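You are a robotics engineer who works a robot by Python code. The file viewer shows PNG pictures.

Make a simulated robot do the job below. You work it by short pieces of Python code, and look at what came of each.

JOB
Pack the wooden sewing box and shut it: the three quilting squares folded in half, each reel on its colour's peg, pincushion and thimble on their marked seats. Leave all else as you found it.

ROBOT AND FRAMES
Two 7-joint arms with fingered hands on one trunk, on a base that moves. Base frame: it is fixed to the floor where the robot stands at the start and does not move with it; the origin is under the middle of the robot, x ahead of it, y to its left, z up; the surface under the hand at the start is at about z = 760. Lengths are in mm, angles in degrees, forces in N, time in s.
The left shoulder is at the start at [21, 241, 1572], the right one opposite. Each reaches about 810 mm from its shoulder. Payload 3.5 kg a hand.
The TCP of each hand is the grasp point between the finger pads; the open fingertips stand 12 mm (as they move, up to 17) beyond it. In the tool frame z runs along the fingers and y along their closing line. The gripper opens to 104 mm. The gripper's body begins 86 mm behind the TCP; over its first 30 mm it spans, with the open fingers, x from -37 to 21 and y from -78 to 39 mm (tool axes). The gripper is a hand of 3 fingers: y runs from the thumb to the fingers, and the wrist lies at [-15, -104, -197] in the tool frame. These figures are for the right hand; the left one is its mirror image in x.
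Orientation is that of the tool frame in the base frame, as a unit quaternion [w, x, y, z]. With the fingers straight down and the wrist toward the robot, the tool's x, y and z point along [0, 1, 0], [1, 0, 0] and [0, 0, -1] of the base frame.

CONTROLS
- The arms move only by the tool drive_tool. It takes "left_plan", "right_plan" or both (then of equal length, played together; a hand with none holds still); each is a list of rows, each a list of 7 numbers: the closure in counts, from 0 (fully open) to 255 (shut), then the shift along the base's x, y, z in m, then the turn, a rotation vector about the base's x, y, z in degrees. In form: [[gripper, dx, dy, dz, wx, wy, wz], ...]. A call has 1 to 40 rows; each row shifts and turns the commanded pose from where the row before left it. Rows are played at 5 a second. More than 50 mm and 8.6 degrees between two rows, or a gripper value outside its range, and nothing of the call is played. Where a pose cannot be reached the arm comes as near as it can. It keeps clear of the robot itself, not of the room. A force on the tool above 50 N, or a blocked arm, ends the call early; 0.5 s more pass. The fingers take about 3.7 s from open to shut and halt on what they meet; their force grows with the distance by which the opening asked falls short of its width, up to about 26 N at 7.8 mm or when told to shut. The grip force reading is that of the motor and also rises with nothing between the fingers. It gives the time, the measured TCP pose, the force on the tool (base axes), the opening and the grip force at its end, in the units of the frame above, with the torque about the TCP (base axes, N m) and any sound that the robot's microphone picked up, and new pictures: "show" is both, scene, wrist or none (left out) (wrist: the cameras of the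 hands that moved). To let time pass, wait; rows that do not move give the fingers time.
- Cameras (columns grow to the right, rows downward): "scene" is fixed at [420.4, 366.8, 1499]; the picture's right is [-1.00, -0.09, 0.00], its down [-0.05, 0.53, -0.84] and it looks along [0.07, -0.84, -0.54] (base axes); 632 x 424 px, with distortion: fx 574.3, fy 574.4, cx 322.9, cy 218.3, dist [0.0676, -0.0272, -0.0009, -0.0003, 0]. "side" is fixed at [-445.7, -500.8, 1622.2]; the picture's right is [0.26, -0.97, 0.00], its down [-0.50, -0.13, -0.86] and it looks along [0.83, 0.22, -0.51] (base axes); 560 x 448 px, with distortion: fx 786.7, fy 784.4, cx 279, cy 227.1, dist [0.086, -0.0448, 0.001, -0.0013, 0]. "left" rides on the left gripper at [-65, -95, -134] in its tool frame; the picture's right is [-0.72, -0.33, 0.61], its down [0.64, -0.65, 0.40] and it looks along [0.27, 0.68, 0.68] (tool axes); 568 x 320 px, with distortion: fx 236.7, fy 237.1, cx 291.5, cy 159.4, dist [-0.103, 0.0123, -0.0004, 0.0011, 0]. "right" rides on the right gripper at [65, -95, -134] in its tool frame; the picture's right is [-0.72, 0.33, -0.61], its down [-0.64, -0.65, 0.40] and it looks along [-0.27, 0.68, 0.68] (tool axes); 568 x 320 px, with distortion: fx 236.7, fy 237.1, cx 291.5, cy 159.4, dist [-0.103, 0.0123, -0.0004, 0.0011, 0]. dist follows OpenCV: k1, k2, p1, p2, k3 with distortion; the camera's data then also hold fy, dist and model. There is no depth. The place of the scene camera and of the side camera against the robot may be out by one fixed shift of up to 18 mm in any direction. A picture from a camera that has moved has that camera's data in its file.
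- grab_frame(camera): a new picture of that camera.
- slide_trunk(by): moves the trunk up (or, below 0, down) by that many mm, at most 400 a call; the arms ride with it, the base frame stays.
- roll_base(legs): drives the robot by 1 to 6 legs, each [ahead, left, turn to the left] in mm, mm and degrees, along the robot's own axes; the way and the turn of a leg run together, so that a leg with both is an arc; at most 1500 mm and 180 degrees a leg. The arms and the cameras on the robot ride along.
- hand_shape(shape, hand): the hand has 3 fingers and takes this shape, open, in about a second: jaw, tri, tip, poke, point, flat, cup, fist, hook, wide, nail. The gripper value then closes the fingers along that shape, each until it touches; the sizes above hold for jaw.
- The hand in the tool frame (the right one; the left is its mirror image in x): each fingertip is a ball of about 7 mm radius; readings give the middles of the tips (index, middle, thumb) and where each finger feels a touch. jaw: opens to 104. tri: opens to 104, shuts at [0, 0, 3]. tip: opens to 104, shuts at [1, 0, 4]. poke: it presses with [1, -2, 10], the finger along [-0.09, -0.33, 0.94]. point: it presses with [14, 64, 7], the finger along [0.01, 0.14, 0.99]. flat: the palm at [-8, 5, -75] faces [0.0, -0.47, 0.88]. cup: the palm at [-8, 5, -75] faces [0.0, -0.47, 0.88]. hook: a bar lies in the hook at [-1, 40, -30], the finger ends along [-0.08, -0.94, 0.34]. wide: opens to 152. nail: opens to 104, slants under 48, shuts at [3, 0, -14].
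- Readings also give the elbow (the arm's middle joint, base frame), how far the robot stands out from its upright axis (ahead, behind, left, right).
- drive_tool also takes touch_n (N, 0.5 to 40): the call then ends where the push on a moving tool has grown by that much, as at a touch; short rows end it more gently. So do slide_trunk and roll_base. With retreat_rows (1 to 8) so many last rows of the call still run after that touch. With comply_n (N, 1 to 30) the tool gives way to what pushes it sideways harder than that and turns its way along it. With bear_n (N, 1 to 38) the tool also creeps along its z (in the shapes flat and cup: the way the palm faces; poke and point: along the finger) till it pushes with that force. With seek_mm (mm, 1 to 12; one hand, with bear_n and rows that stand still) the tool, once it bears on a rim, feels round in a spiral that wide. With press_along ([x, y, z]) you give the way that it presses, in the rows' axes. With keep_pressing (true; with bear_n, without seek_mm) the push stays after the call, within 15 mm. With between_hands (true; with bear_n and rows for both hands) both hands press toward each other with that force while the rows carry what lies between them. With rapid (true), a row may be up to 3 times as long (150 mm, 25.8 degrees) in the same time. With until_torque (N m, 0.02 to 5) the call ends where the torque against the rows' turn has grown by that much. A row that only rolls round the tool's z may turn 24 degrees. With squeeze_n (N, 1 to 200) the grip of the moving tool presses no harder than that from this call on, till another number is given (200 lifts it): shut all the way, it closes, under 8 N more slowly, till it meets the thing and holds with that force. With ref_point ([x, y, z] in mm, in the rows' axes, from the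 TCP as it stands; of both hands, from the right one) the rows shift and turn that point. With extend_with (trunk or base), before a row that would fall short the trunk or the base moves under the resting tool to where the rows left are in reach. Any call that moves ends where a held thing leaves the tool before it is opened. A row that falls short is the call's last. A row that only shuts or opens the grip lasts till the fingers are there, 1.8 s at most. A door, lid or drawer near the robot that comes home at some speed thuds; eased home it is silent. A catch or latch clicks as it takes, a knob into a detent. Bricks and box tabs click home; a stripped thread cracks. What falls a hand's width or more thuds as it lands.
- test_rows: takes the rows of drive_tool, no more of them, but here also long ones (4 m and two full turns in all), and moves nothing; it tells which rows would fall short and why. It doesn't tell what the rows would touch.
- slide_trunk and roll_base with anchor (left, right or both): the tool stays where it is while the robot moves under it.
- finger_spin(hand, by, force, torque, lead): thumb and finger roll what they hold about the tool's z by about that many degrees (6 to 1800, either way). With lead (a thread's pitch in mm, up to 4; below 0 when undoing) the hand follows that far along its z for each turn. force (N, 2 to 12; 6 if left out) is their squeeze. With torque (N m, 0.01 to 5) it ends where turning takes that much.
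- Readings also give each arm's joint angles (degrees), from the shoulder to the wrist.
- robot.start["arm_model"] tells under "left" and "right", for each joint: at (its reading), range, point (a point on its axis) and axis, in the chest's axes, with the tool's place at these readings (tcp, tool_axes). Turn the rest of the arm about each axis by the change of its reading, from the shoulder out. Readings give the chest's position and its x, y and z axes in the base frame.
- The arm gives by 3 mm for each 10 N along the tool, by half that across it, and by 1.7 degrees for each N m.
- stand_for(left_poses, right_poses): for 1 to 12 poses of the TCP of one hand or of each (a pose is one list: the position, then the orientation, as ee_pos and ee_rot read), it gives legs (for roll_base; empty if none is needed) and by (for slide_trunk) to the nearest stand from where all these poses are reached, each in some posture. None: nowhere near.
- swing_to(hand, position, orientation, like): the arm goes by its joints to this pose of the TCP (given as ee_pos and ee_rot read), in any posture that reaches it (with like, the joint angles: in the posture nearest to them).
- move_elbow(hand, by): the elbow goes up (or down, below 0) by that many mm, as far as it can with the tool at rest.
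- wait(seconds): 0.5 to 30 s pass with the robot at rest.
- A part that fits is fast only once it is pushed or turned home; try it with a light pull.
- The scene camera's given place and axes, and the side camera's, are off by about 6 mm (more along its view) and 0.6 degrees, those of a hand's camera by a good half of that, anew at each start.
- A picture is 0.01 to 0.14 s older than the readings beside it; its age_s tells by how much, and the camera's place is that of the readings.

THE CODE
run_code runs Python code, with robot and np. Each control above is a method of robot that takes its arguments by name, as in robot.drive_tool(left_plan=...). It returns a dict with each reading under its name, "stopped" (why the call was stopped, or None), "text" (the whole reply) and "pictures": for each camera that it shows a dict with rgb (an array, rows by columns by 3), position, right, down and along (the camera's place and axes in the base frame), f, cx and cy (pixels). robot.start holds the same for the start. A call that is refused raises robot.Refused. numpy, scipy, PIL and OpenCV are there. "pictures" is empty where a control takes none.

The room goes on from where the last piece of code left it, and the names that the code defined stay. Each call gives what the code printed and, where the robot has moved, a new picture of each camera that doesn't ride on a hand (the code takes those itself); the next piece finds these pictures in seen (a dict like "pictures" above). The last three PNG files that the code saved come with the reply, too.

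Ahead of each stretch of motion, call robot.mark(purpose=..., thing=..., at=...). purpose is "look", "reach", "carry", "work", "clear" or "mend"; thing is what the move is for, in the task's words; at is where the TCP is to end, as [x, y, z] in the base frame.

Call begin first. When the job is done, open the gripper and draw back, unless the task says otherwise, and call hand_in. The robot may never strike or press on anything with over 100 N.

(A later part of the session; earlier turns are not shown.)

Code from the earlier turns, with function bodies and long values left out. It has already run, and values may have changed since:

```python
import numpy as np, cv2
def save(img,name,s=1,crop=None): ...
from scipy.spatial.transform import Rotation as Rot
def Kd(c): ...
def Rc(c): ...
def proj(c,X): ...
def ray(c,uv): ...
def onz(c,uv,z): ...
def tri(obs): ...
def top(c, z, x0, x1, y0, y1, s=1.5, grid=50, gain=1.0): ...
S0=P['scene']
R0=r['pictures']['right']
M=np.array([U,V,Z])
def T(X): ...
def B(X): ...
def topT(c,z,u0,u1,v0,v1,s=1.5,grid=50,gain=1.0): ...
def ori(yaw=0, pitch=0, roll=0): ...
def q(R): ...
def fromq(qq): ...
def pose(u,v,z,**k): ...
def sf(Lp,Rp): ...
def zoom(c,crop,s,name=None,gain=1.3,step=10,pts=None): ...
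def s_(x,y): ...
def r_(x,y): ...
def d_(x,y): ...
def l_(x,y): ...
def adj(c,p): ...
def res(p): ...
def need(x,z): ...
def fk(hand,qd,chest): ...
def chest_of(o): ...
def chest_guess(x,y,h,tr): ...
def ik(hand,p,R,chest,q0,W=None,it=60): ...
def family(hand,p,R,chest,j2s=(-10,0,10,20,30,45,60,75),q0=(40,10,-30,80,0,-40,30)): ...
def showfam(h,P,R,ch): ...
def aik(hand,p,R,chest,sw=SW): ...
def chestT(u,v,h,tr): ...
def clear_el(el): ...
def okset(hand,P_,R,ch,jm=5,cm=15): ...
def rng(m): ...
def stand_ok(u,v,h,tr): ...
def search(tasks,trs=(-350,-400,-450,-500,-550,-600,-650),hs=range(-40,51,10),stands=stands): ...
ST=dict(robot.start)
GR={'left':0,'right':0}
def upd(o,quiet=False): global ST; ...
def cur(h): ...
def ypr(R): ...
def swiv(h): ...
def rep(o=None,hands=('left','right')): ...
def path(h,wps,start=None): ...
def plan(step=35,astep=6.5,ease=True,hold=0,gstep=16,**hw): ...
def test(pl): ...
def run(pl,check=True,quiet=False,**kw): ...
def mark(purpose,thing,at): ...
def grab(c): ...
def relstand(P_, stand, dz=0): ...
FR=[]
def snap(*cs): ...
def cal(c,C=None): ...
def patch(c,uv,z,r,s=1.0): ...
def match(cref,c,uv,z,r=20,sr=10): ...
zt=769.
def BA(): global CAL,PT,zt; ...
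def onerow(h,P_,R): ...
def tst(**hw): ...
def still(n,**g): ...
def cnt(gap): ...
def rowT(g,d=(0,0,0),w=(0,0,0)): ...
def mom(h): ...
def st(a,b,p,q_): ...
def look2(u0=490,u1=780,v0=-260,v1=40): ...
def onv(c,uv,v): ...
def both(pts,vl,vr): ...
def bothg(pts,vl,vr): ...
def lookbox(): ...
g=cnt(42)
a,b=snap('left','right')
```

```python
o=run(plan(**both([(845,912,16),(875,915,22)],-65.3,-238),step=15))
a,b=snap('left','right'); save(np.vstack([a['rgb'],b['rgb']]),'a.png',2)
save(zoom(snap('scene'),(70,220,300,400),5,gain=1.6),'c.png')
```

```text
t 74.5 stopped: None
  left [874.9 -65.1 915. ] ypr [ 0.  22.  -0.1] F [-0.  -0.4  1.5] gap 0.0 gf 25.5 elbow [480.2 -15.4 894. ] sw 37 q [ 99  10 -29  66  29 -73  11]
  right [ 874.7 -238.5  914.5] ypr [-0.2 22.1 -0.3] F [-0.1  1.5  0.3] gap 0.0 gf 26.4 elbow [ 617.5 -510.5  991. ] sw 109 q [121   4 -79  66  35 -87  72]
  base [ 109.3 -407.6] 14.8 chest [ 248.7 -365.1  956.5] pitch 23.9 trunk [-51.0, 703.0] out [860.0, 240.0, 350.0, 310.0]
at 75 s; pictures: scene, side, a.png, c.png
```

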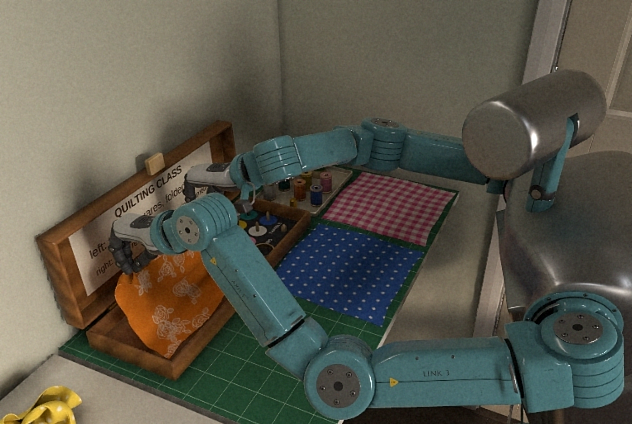

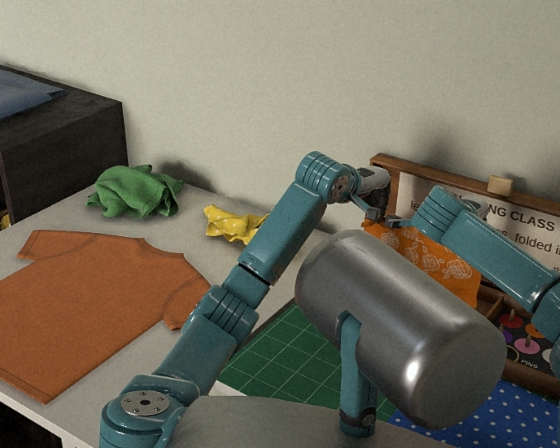

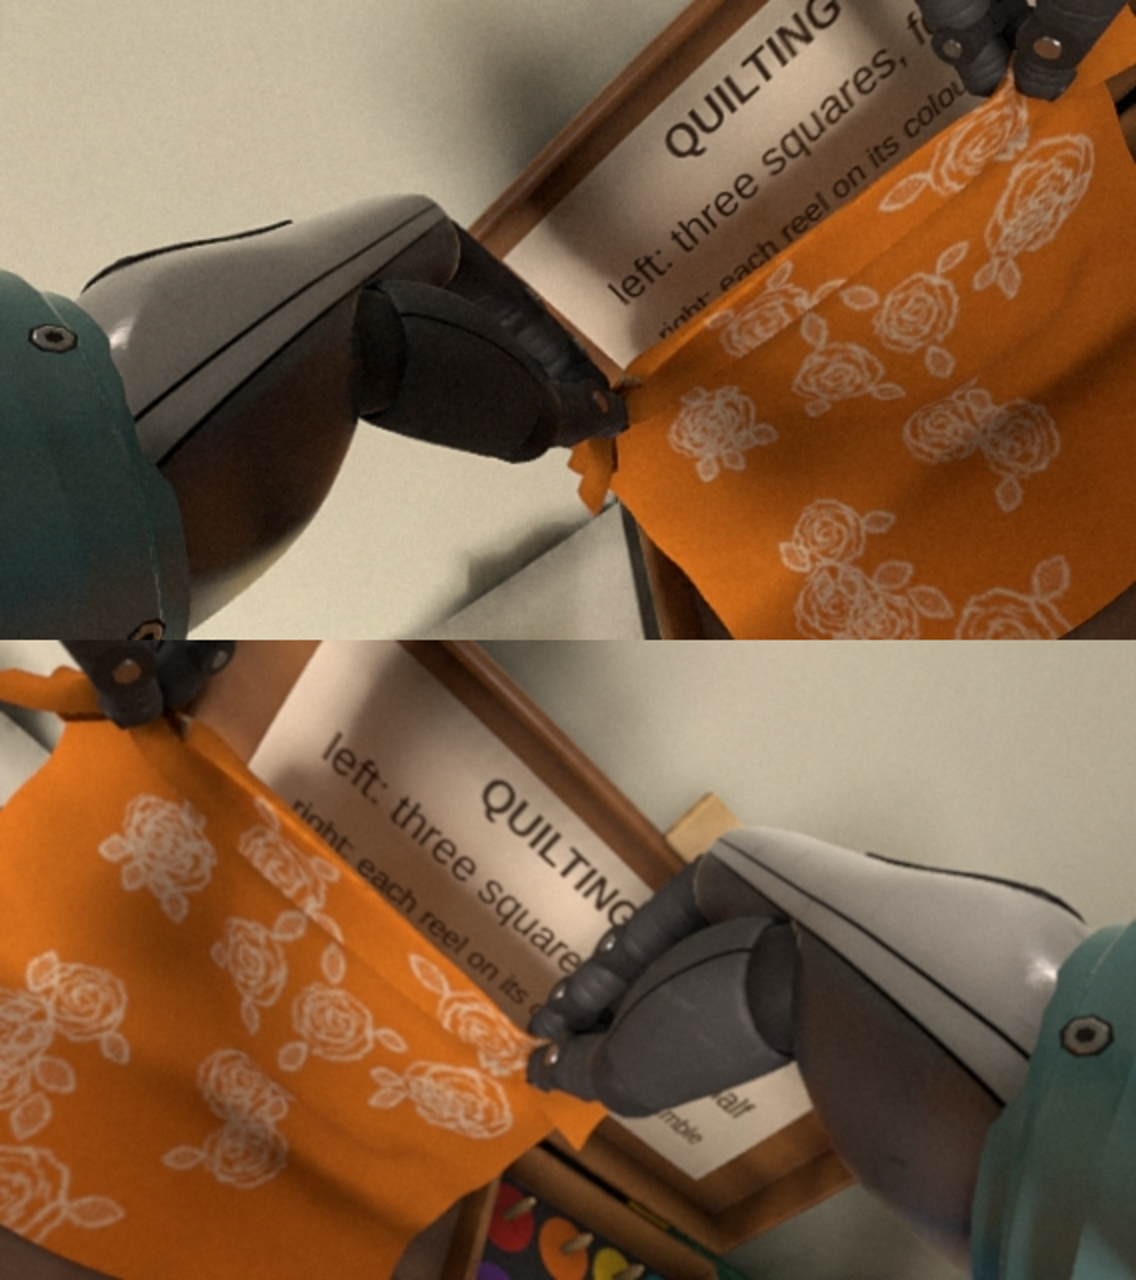

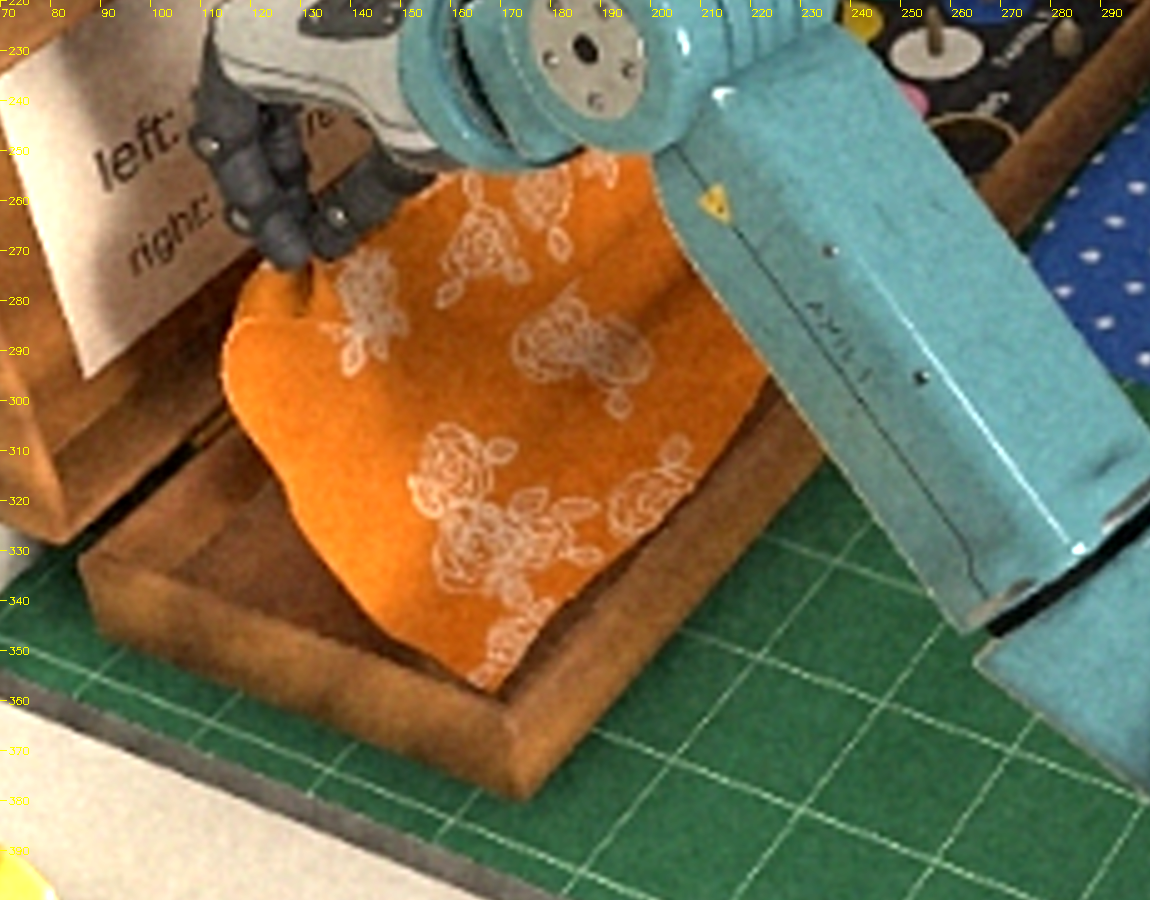

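```python
sc=FR[-1]
for n,(p,q_) in dict(r607=((716,428),(160,853)),r610=((838,373),(250,963)),r608=((917,310),(333,1023)),r598=((1037,195),(455,1100)),r670=((945,428),(242,1090)),r698=((1020,438),(245,1152)),r683=((828,533),(88,1005)),
    hemR=((982,150),(480,1030)),hemL=((760,320),(280,862))).items(): print(n,*st(a,b,p,q_))
c=cal(sc)
print('hem',T(onz(c,[(70+497/5,220+693/5),(70+555/5,220+600/5),(70+700/5,220+480/5)],773)))
print(T(onz(cal(b),[l_(405,1262-640),l_(30,1255-640)],773)),T(onz(cal(a),[l_(1120,600)],773)))
save(np.hstack([zoom(a,(270,140,420,280),5,gain=1.6),zoom(b,(0,0,150,140),5,gain=1.6)]),'a.png')
save(np.hstack([zoom(a,(418,0,568,140),5,gain=1.6),zoom(b,(180,140,330,280),5,gain=1.6)]),'b.png')
```

```text
r607 [879.6 -87.2 866.9] [array([0.8, 0.9]), array([ 1., -1.])]
r610 [ 869.9 -137.   862.4] [array([0.5, 0.5]), array([ 0.5, -0.5])]
r608 [ 871.3 -172.5  862.2] [array([0.3, 0.3]), array([ 0.3, -0.3])]
r598 [ 869.4 -225.7  870. ] [array([0.9, 0.7]), array([ 0.6, -0.8])]
r670 [ 876.  -159.6  788.7] [array([0.1, 0.2]), array([ 0.1, -0.2])]
r698 [ 854.9 -177.8  785.6] [array([-0., -0.]), array([-0. ,  0.1])]
r683 [866.  -90.2 787.6] [array([0.1, 0.2]), array([ 0.2, -0.2])]
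hemR [ 865.9 -211.3  904.3] [array([-1.2, -1.2]), array([-0.9,  1.1])]
hemL [ 871.  -127.9  903.3] [array([-0.1, -0.1]), array([-0.1,  0.1])]
hem [[ 798.   -25.7  773. ]
 [ 806.9  -68.6  773. ]
 [ 796.2 -139.8  773. ]]
[[ 856.7 -268.6  773. ]
 [ 792.  -144.2  773. ]] [[ 795.8 -161.1  773. ]]
at 75 s; pictures: a.png, b.png
```

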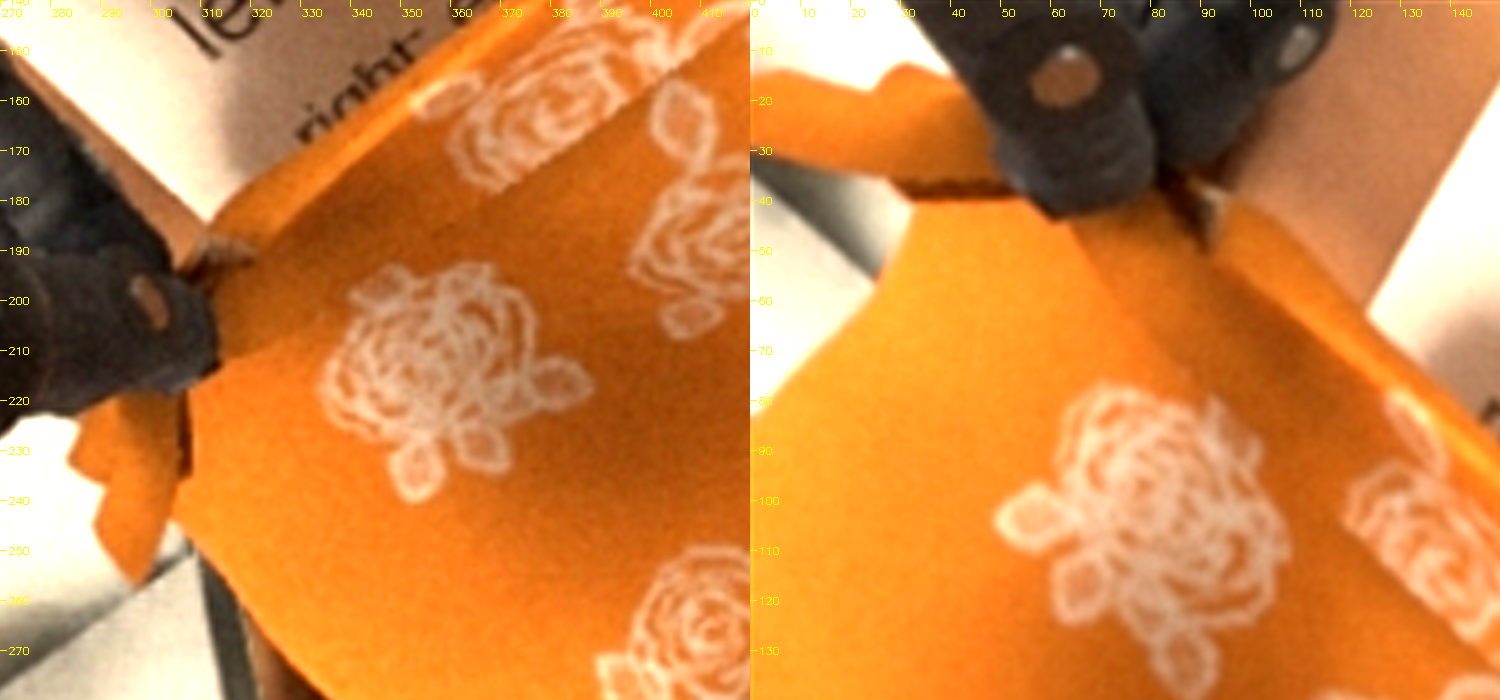

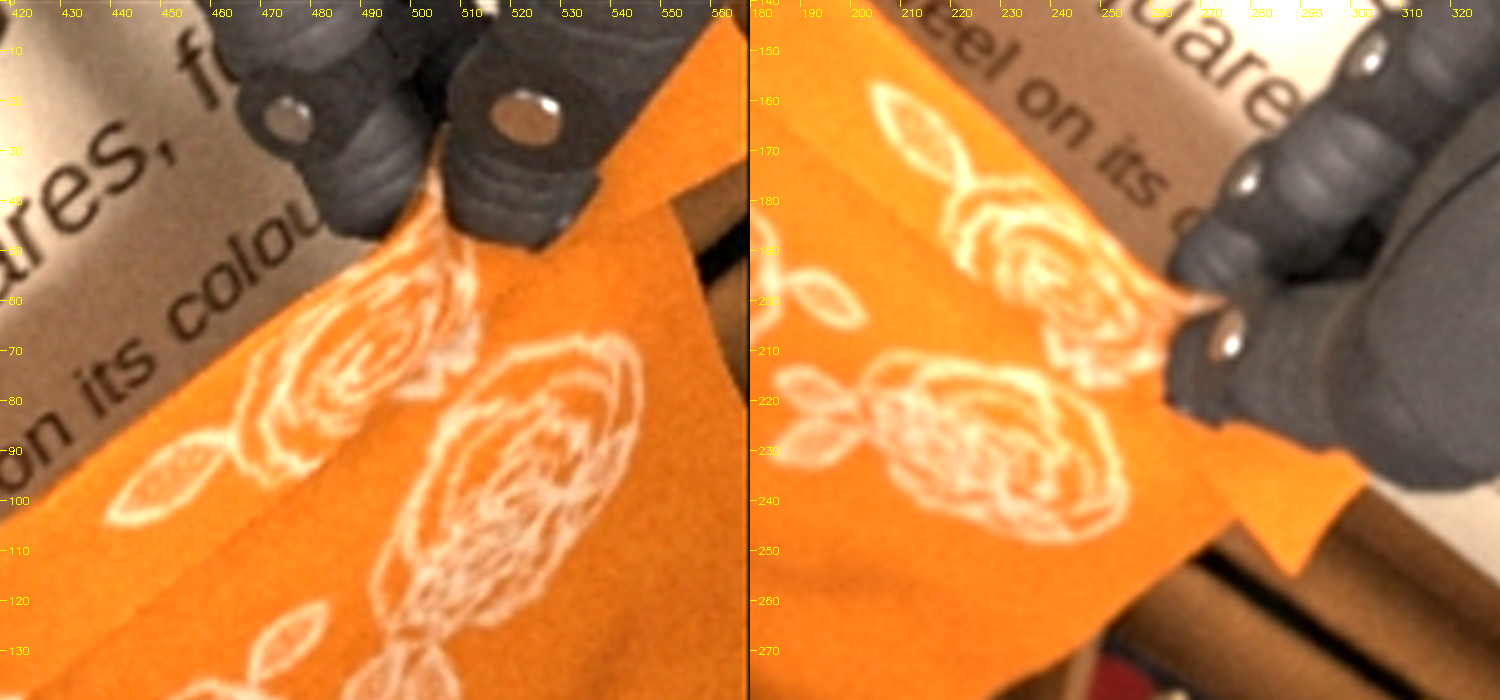

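```python
mark('work','orange quilting square',[842,-152,806])
o=run(plan(**both([(903,892,26),(915,860,26),(892,843,22),(862,824,18),(843,806,14)],-65.3,-238),step=14))
a,b=lookbox()
```

```text
t 77.6 stopped: None
  left [843.1 -64.6 805.7] ypr [-0.  14.1  0.1] F [ 0.4 -0.4  1.6] gap 0.0 gf 26.2 elbow [455.5  -6.4 831. ] sw 37 q [ 86  13 -30  75  28 -75  12]
  right [ 843.2 -237.4  805.9] ypr [ 0.1 14.   0.2] F [0.3 1.5 0.4] gap 0.0 gf 26.8 elbow [ 622.9 -522.3  940. ] sw 104 q [112   7 -82  74  35 -87  79]
  base [ 109.3 -407.6] 14.8 chest [ 248.7 -365.1  956.8] pitch 23.8 trunk [-51.0, 703.0] out [840.0, 240.0, 360.0, 320.0]
at 78 s; pictures: scene, side, a.png, b.png, c.png
```

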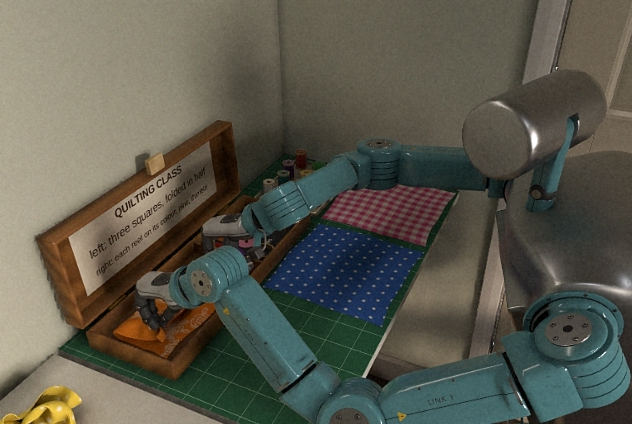

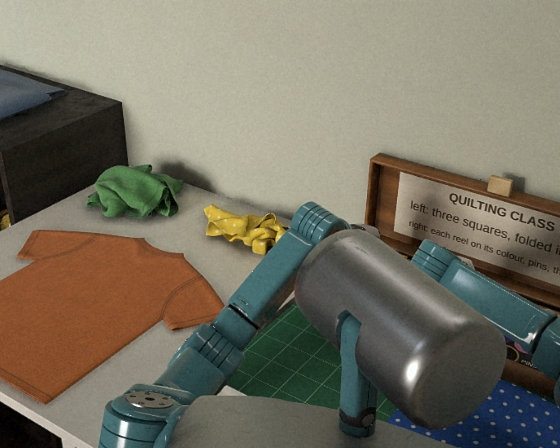

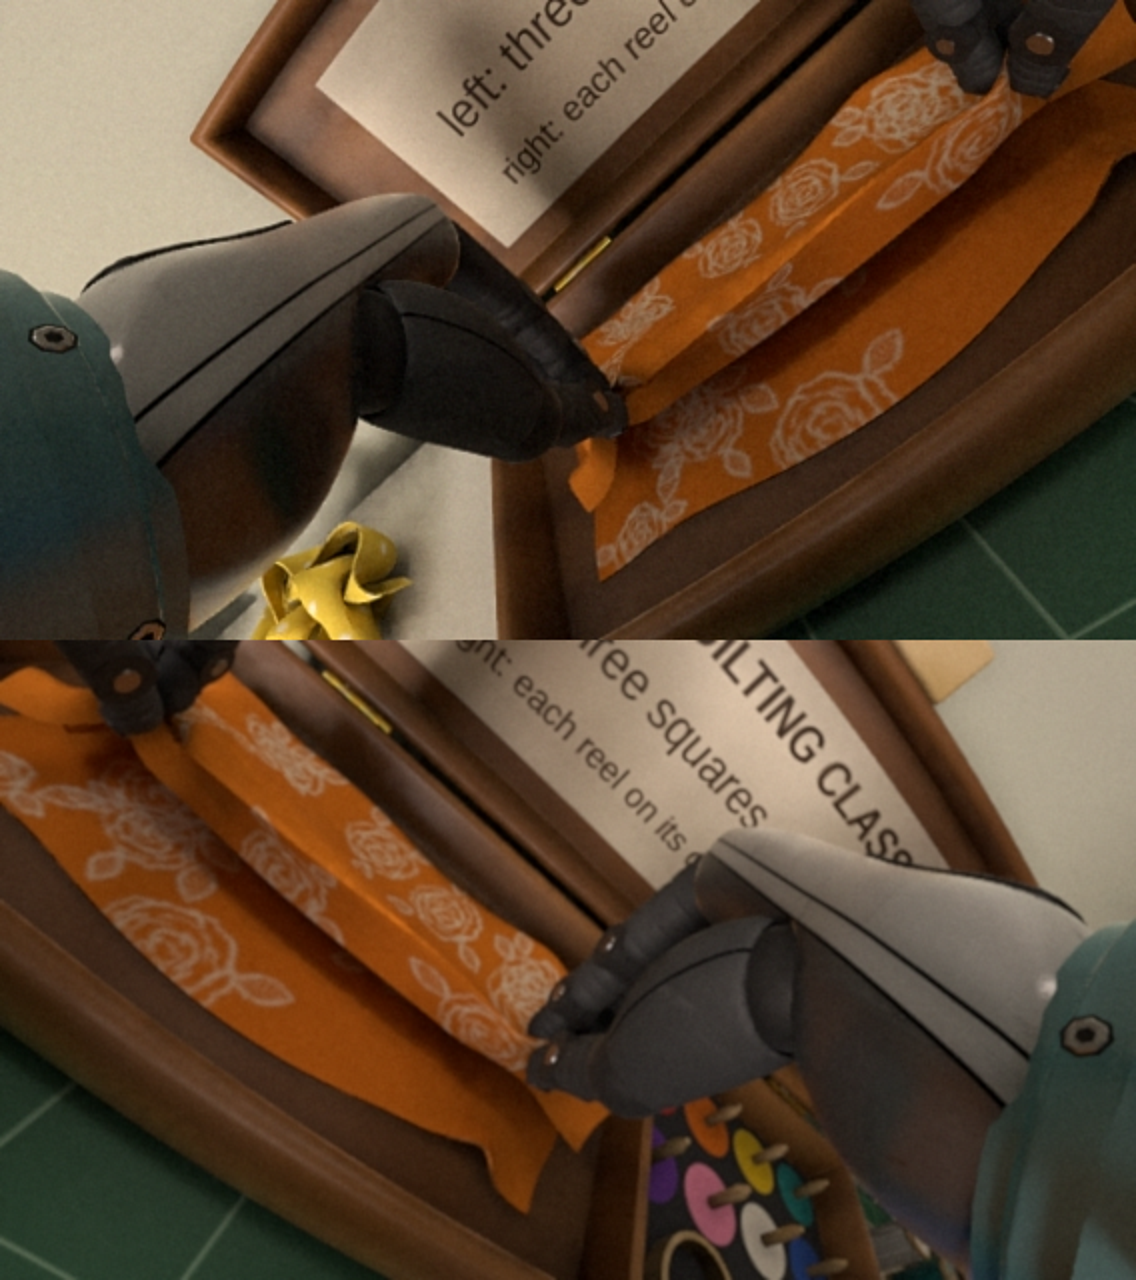

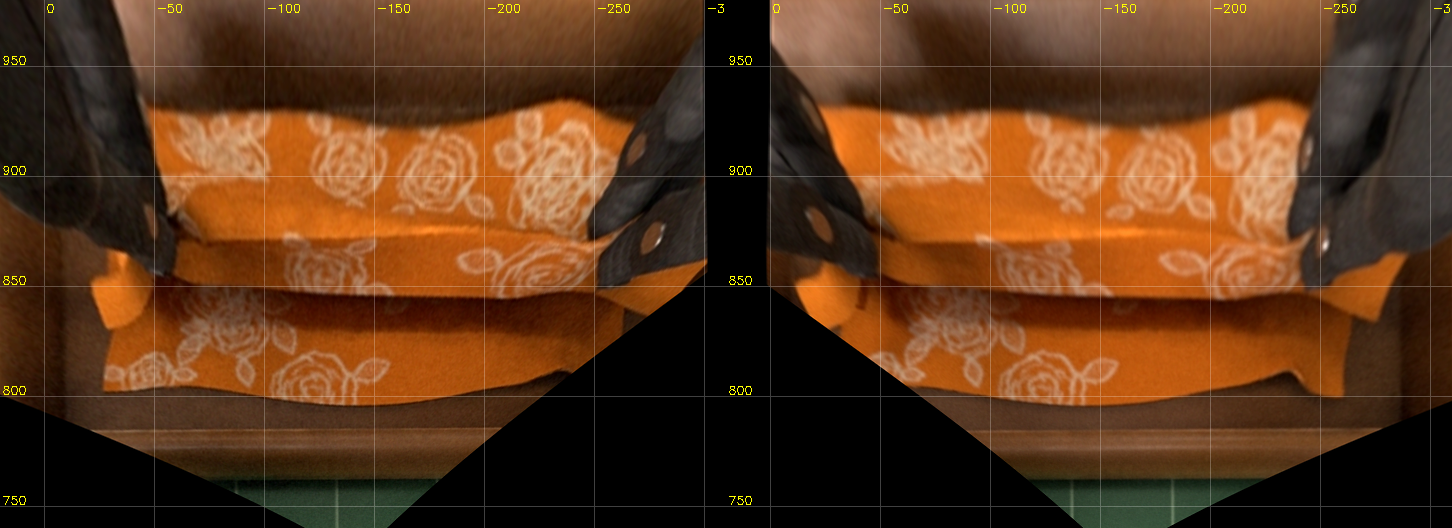

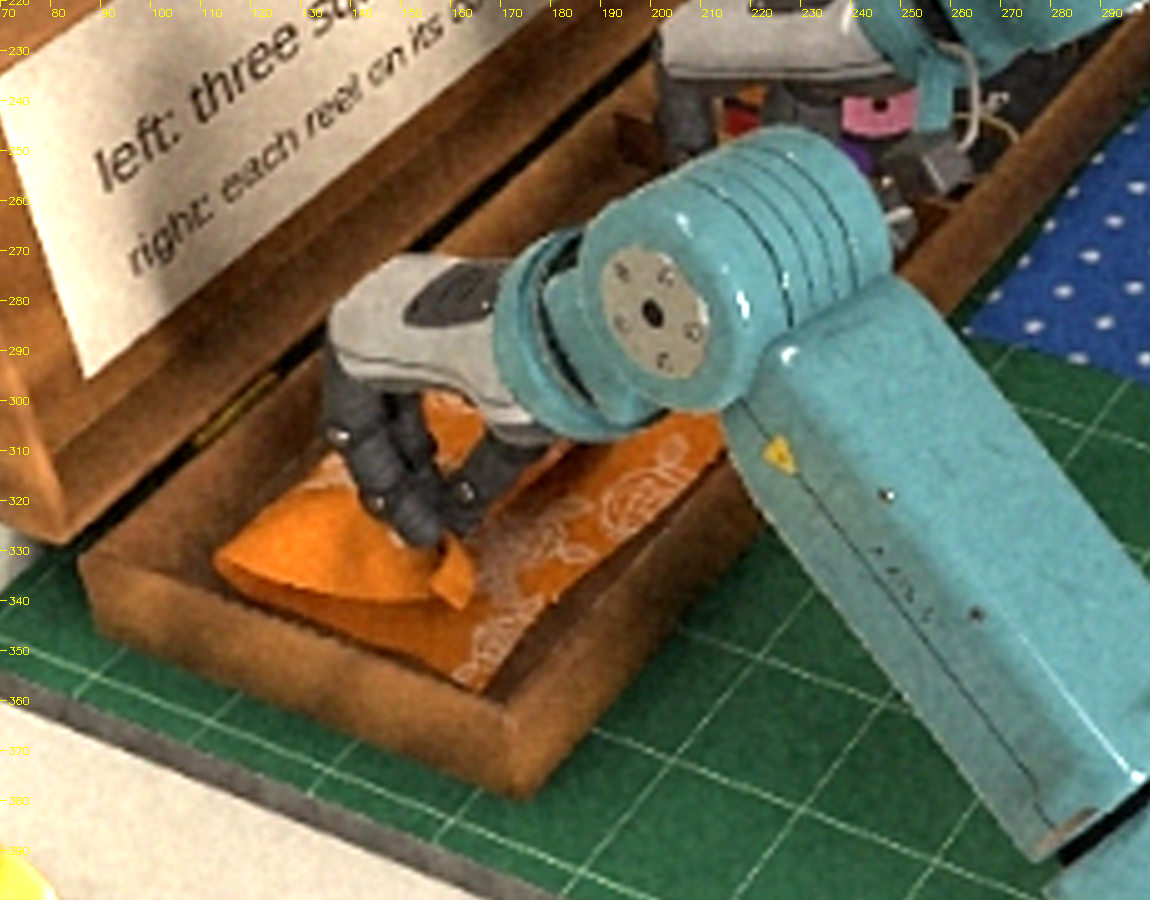

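```python
o=run(plan(**both([(833,805,9)],-65,-237.8),step=5),quiet=True)
mark('clear','orange quilting square',[830,-152,835])
g=cnt(36)
o=run(plan(**bothg([(832,811,8,g),(830,835,6,g)],-65,-237.8),step=[4,12],gstep=20))
a,b=lookbox()
```

```text
t 81.1 stopped: None
  left [830.  -64.3 835.3] ypr [0.1 6.  0.3] F [-0.2  0.3  0.7] gap 36.2 gf 0.0 elbow [472.8 -12.8 870. ] sw 38 q [ 94  11 -30  68  31 -85  11]
  right [ 829.7 -237.8  834.8] ypr [ 0.1  6.2 -0.4] F [0.1 0.1 0.3] gap 36.2 gf 0.0 elbow [ 620.  -511.7  959. ] sw 102 q [115   5 -76  68  44 -92  72]
  base [ 109.3 -407.6] 14.8 chest [ 248.7 -365.   956.7] pitch 23.8 trunk [-51.0, 703.0] out [850.0, 240.0, 350.0, 310.0]
at 81 s; pictures: scene, side, a.png, b.png, c.png
```

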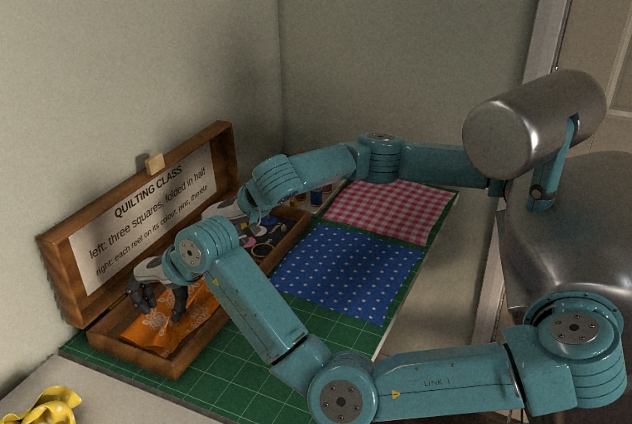

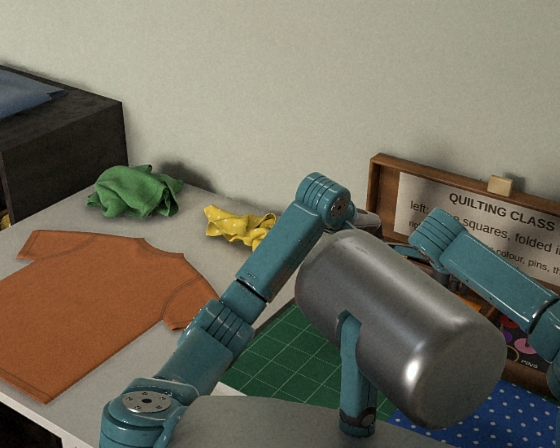

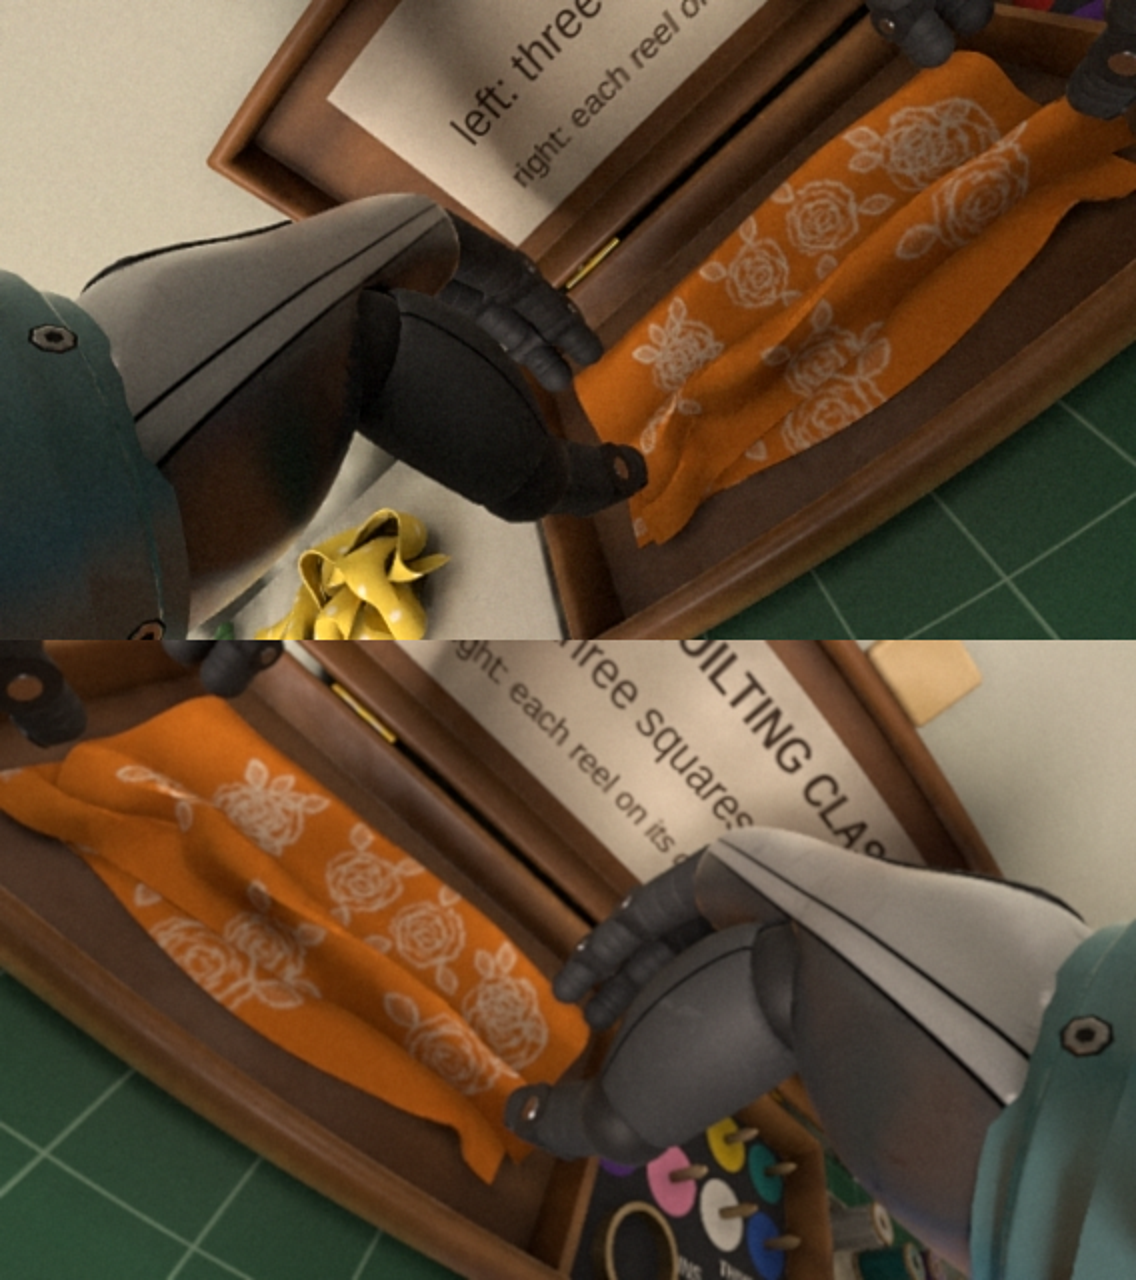

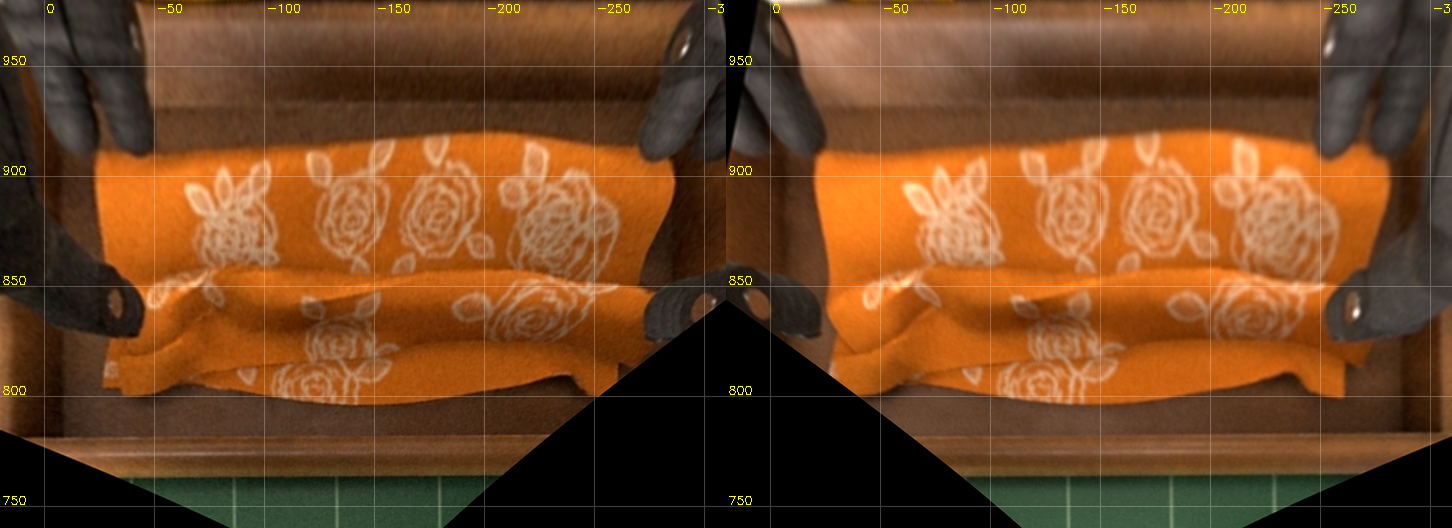

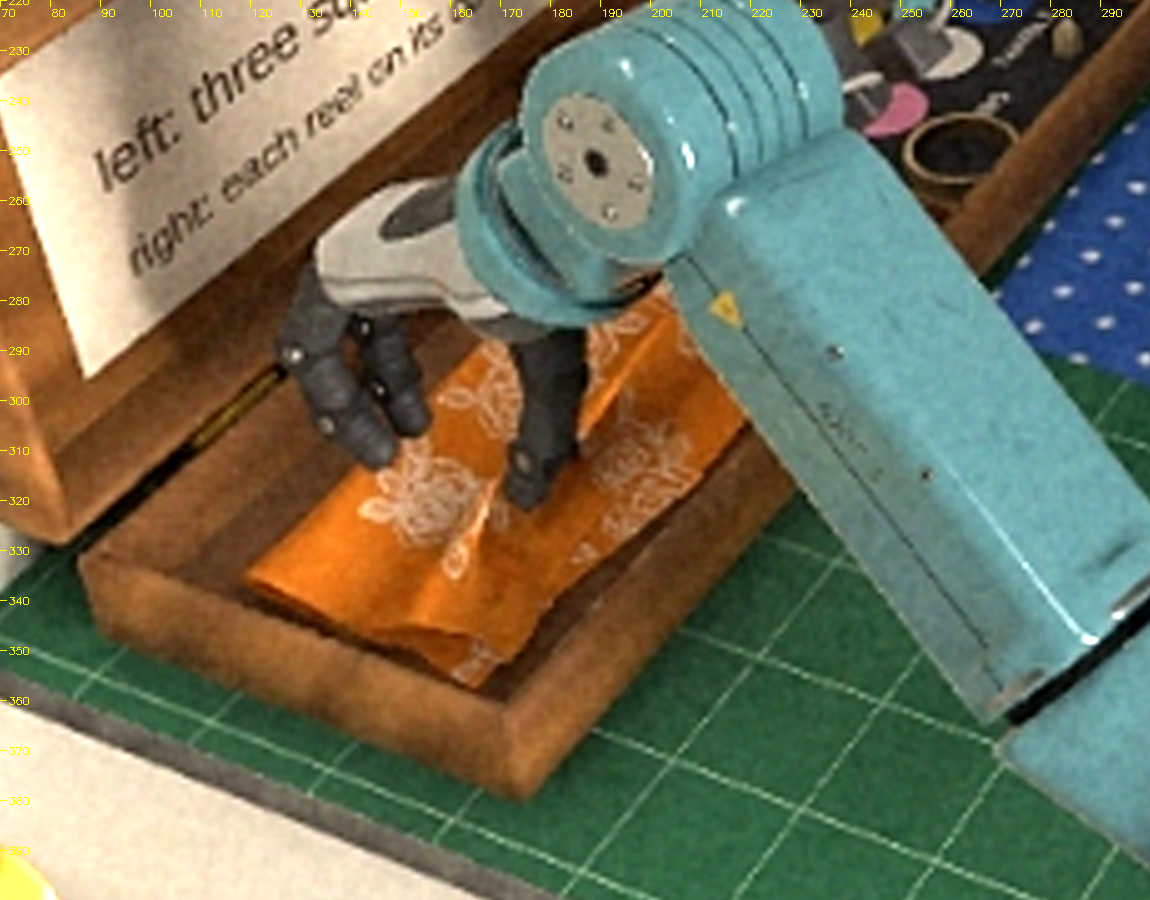

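```python
def chest_guess(x,y,h,tr):
    pit=np.interp(-tr,[0,250,380,500,615,667],[0,2,8,15,23.8,29]); off=360*np.sin(np.radians(pit))
    R=Rot.from_euler('z',h,degrees=True)
    return np.array([x,y,1572.5+tr])+R.apply([off,5,0]), (R*Rot.from_euler('y',pit,degrees=True)).as_matrix()
save(np.hstack([zoom(FR[3],(320,200,430,310),6,gain=1.5),zoom(R0,(330,220,440,320),6,gain=1.5)[:600].repeat(1,0)[np.minimum(np.arange(660),599)]]),'a.png')
save(zoom(S0,(250,0,330,180),5,gain=1.8),'b.png')
def elb(h,P_,R,ch,sws=(0,20,40,60,80,100)):
    o=aik(h,B(P_),R,ch,np.radians(np.array(sws,float)))
    if o is None: print(h,P_,'out of reach'); return
    print(h,P_,' '.join('%d:%s m%d'%(s,T(e).round().astype(int),m) for s,e,m in zip(sws,o[1],o[3])))
for tr in (-380,-450,-520):
    ch=chestT(109.3,-407.6,14.8,tr); print(tr)
    elb('left',[631,-296,772],ori(),ch); elb('right',[631,-470,772],ori(),ch)
save(np.hstack([topT(cal(FR[3]),zt,480,790,-800,-240,1.3),topT(cal(S0),zt,480,790,-800,-240,1.3,gain=1.4)]),'c.png')
```

```text
-380
left [631, -296, 772] 0:[ 253 -233  933] m2 20:[ 269 -180  930] m13 40:[ 292 -131  945] m22 60:[320 -92 975] m28 80:[ 349  -70 1017] m32 100:[ 377  -65 1066] m31
right [631, -470, 772] 0:[ 276 -582  891] m19 20:[ 311 -649  898] m34 40:[ 357 -703  925] m32 60:[ 406 -738  969] m34 80:[ 455 -750 1026] m35 100:[ 496 -737 1088] m35
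-450
left [631, -296, 772] 0:[ 269 -246  864] m0 20:[ 289 -183  858] m11 40:[ 316 -124  874] m22 60:[346 -76 909] m30 80:[376 -45 960] m35 100:[ 403  -35 1021] m35
right [631, -470, 772] 0:[ 304 -567  822] m17 20:[ 342 -641  828] m18 40:[ 389 -702  859] m18 60:[ 438 -744  912] m20 80:[ 484 -762  979] m21 100:[ 521 -752 1053] m21
-520
left [631, -296, 772] 0:[ 298 -268  808] m-6 20:[ 322 -200  796] m6 40:[ 352 -133  809] m14 60:[382 -76 846] m16 80:[409 -36 901] m23 100:[431 -18 970] m32
right [631, -470, 772] 0:[ 351 -539  758] m6 20:[ 392 -618  763] m1 40:[ 437 -686  797] m1 60:[ 481 -736  855] m6 80:[ 518 -762  931] m9 100:[ 545 -760 1016] m9
at 81 s; pictures: a.png, b.png, c.png
```

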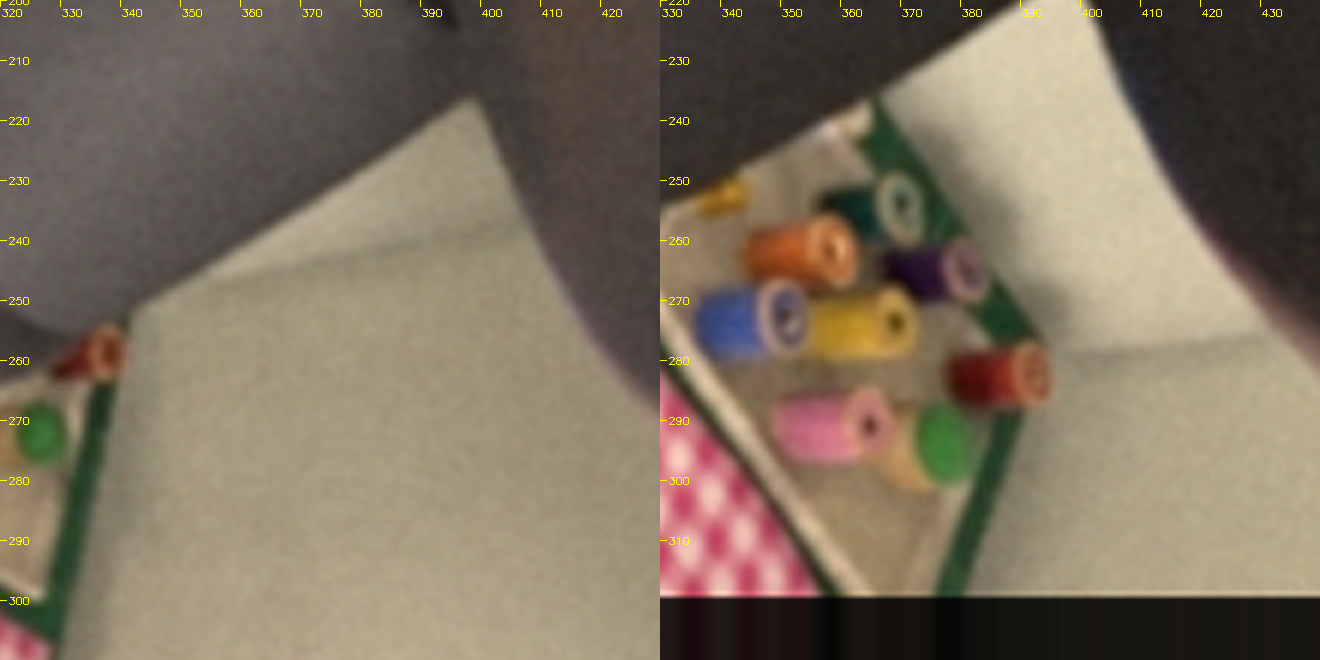

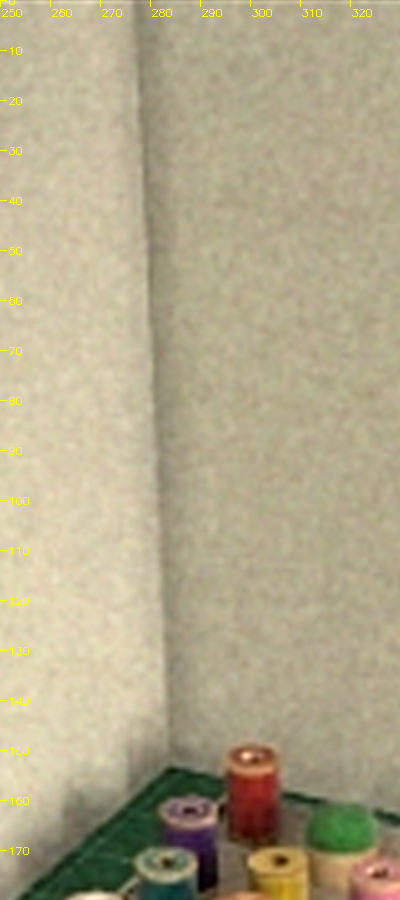

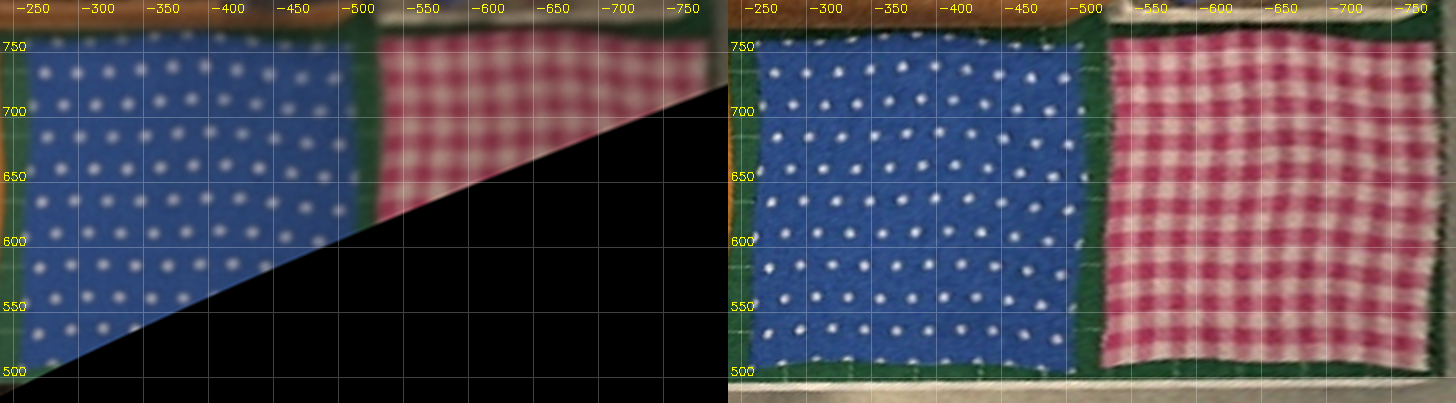

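```python
A=[];bb=[]
for c,ps in ((S0,[(277.6,10),(281,90),(283.3,145)]),(FR[3],[(360,246.5),(403,238)]),(R0,[(402,278.6),(428,276)])):
    c=cal(c)
    for v in ray(c,ps):
        v=v@M.T; p=c['position']@M.T; n=np.array([-v[1],v[0]]); n/=np.linalg.norm(n); A.append(n); bb.append(n@p[:2])
x=np.linalg.lstsq(np.array(A),np.array(bb),rcond=None); print('wall corner',x[0],np.array(A)@x[0]-bb)
print('floor line',T(onz(cal(S0),[(366,375),(420,393),(462,407),(475,410)],0)))
print('table end',T(onz(cal(S0),[s_(1405,261),s_(846,140)],762)))
c=cal(FR[-1]); el=np.array(ST['left_elbow']); print(proj(c,el),np.linalg.norm(el-c['position']), 'elbow radius ~',36/574*np.linalg.norm(el-c['position']))
```

```text
wall corner [1006.56622201 -806.04826694] [ 0.15522741 -0.84383807 -1.60496596  1.20574194  2.43164391 -0.78950786 -0.59582802]
floor line [[ 714.2 -779.3    0. ]
 [ 529.1 -785.4    0. ]
 [ 394.1 -790.2    0. ]
 [ 354.9 -796.7    0. ]]
table end [[ 499.1 -791.5  762. ]
 [ 996.6 -789.2  762. ]]
[[345.20290234 391.2915157 ]] 825.5605396636706 elbow radius ~ 51.777316076467145
at 81 s; pictures: none, as the robot has not moved
```

```python
mark('reach','blue quilting square',[636,-383,780])
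g=cnt(50)
o=run(plan(left=[([800,-80,865],ori(pitch=4),g),([745,-125,880],ori(pitch=3),g)],right=[([800,-253,865],ori(pitch=4),g),([745,-298,880],ori(pitch=3),g)],step=28))
o=upd(robot.slide_trunk(by=235,anchor='both'))
```

```text
t 82.8 stopped: None
  left [ 744.3 -125.2  879.9] ypr [ 0.1  2.9 -0.1] F [0.7 0.7 0.9] gap 49.9 gf 0.0 elbow [467.3  -0.9 872. ] sw 52 q [  94   14  -34   92   37 -105   27]
  right [ 744.5 -297.8  879.7] ypr [-0.4  3.1 -0. ] F [-0.1  0.2  0.7] gap 49.1 gf 0.0 elbow [ 626.5 -583.9 1005. ] sw 115 q [ 124   18  -79   97   60 -103   86]
  base [ 109.3 -407.6] 14.8 chest [ 248.4 -365.   957.3] pitch 23.8 trunk [-51.0, 703.0] out [750.0, 240.0, 370.0, 370.0]
t 86.6 stopped: None
  left [ 744.7 -125.6  879.3] ypr [ 0.1  2.8 -0.2] F [0.7 0.1 0.5] gap 49.9 gf 0.1 elbow [ 358.6  -52.9 1040. ] sw 46 q [ 65  10 -44  60  30 -62  18]
  right [ 745.2 -298.2  879.3] ypr [-0.4  3.  -0.1] F [ 0.4 -0.1  0.5] gap 49.1 gf 0.0 elbow [ 531.6 -566.8 1133. ] sw 102 q [ 88  11 -98  69  43 -71  87]
  base [ 109.3 -407.6] 14.8 chest [ 156.6 -389.8 1191.1] pitch 8.0 trunk [-286.0, 468.0] out [760.0, 240.0, 350.0, 340.0]
at 87 s; pictures: scene, side
```

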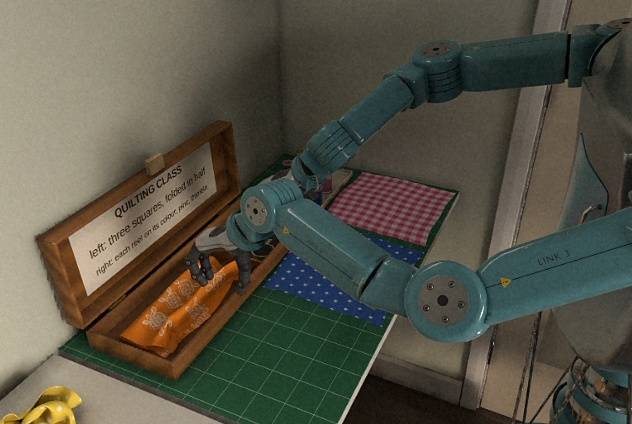

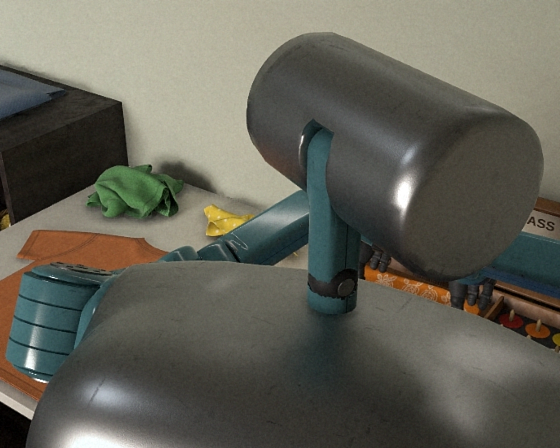

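```python
def elbow_to(h,sw):
    o=aik(h,*cur(h),chest_of(ST),np.radians([float(sw)])); dz=o[1][0][2]-ST[h+'_elbow'][2]; print('elbow by',dz,'margin',o[3])
    return upd(robot.move_elbow(hand=h,by=float(round(dz))))
elb('right',T(cur('right')[0]),cur('right')[1],chest_of(ST))
o=elbow_to('right',30)
o=run(plan(left=[([680,-235,850],ori(pitch=1))],right=[([680,-408,850],ori(pitch=1))],step=30))
a,b=look2(490,780,-530,-230)
```

```text
right [ 745.2 -298.2  879.3] 0:[ 405 -458  992] m2 20:[ 435 -496  992] m12 40:[ 466 -530 1009] m21 60:[ 495 -555 1040] m28 80:[ 517 -568 1081] m33 100:[ 531 -567 1128] m33
elbow by -134.27251398985663 margin [17.57349007]
t 88.6 stopped: None
  left [ 744.8 -125.5  879.7] ypr [ 0.1  2.8 -0.2] F [0.3 0.1 0.6] gap 49.9 gf 0.0 elbow [ 358.6  -52.9 1041. ] sw 46 q [ 65  10 -44  60  30 -62  18]
  right [ 744.9 -298.1  879.8] ypr [-0.3  2.6  0.1] F [-0.4 -0.4  0.7] gap 49.1 gf 0.0 elbow [ 455.1 -518.3 1002. ] sw 32 q [ 55  -4 -35  69  -7 -84  48]
  base [ 109.3 -407.6] 14.8 chest [ 156.5 -389.9 1191.6] pitch 8.0 trunk [-286.0, 468.0] out [760.0, 240.0, 350.0, 300.0]
t 90.1 stopped: None
  left [ 679.8 -235.6  850.8] ypr [-0.1  1.2 -0.3] F [0.4 0.6 0.5] gap 49.9 gf 0.0 elbow [333.  -81.5 993. ] sw 49 q [ 54   6 -50  79  18 -73  34]
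  right [ 680.3 -408.3  850.7] ypr [ 0.2  1.3 -0.1] F [-0.2  0.7  0.9] gap 49.1 gf 0.1 elbow [ 424.3 -642.7  952. ] sw 40 q [ 40  17 -38 102   3 -92  52]
  base [ 109.4 -407.6] 14.8 chest [ 156.3 -390.  1192.3] pitch 8.0 trunk [-286.0, 468.0] out [660.0, 240.0, 320.0, 380.0]
at 90 s; pictures: scene, side, a.png, b.png
```

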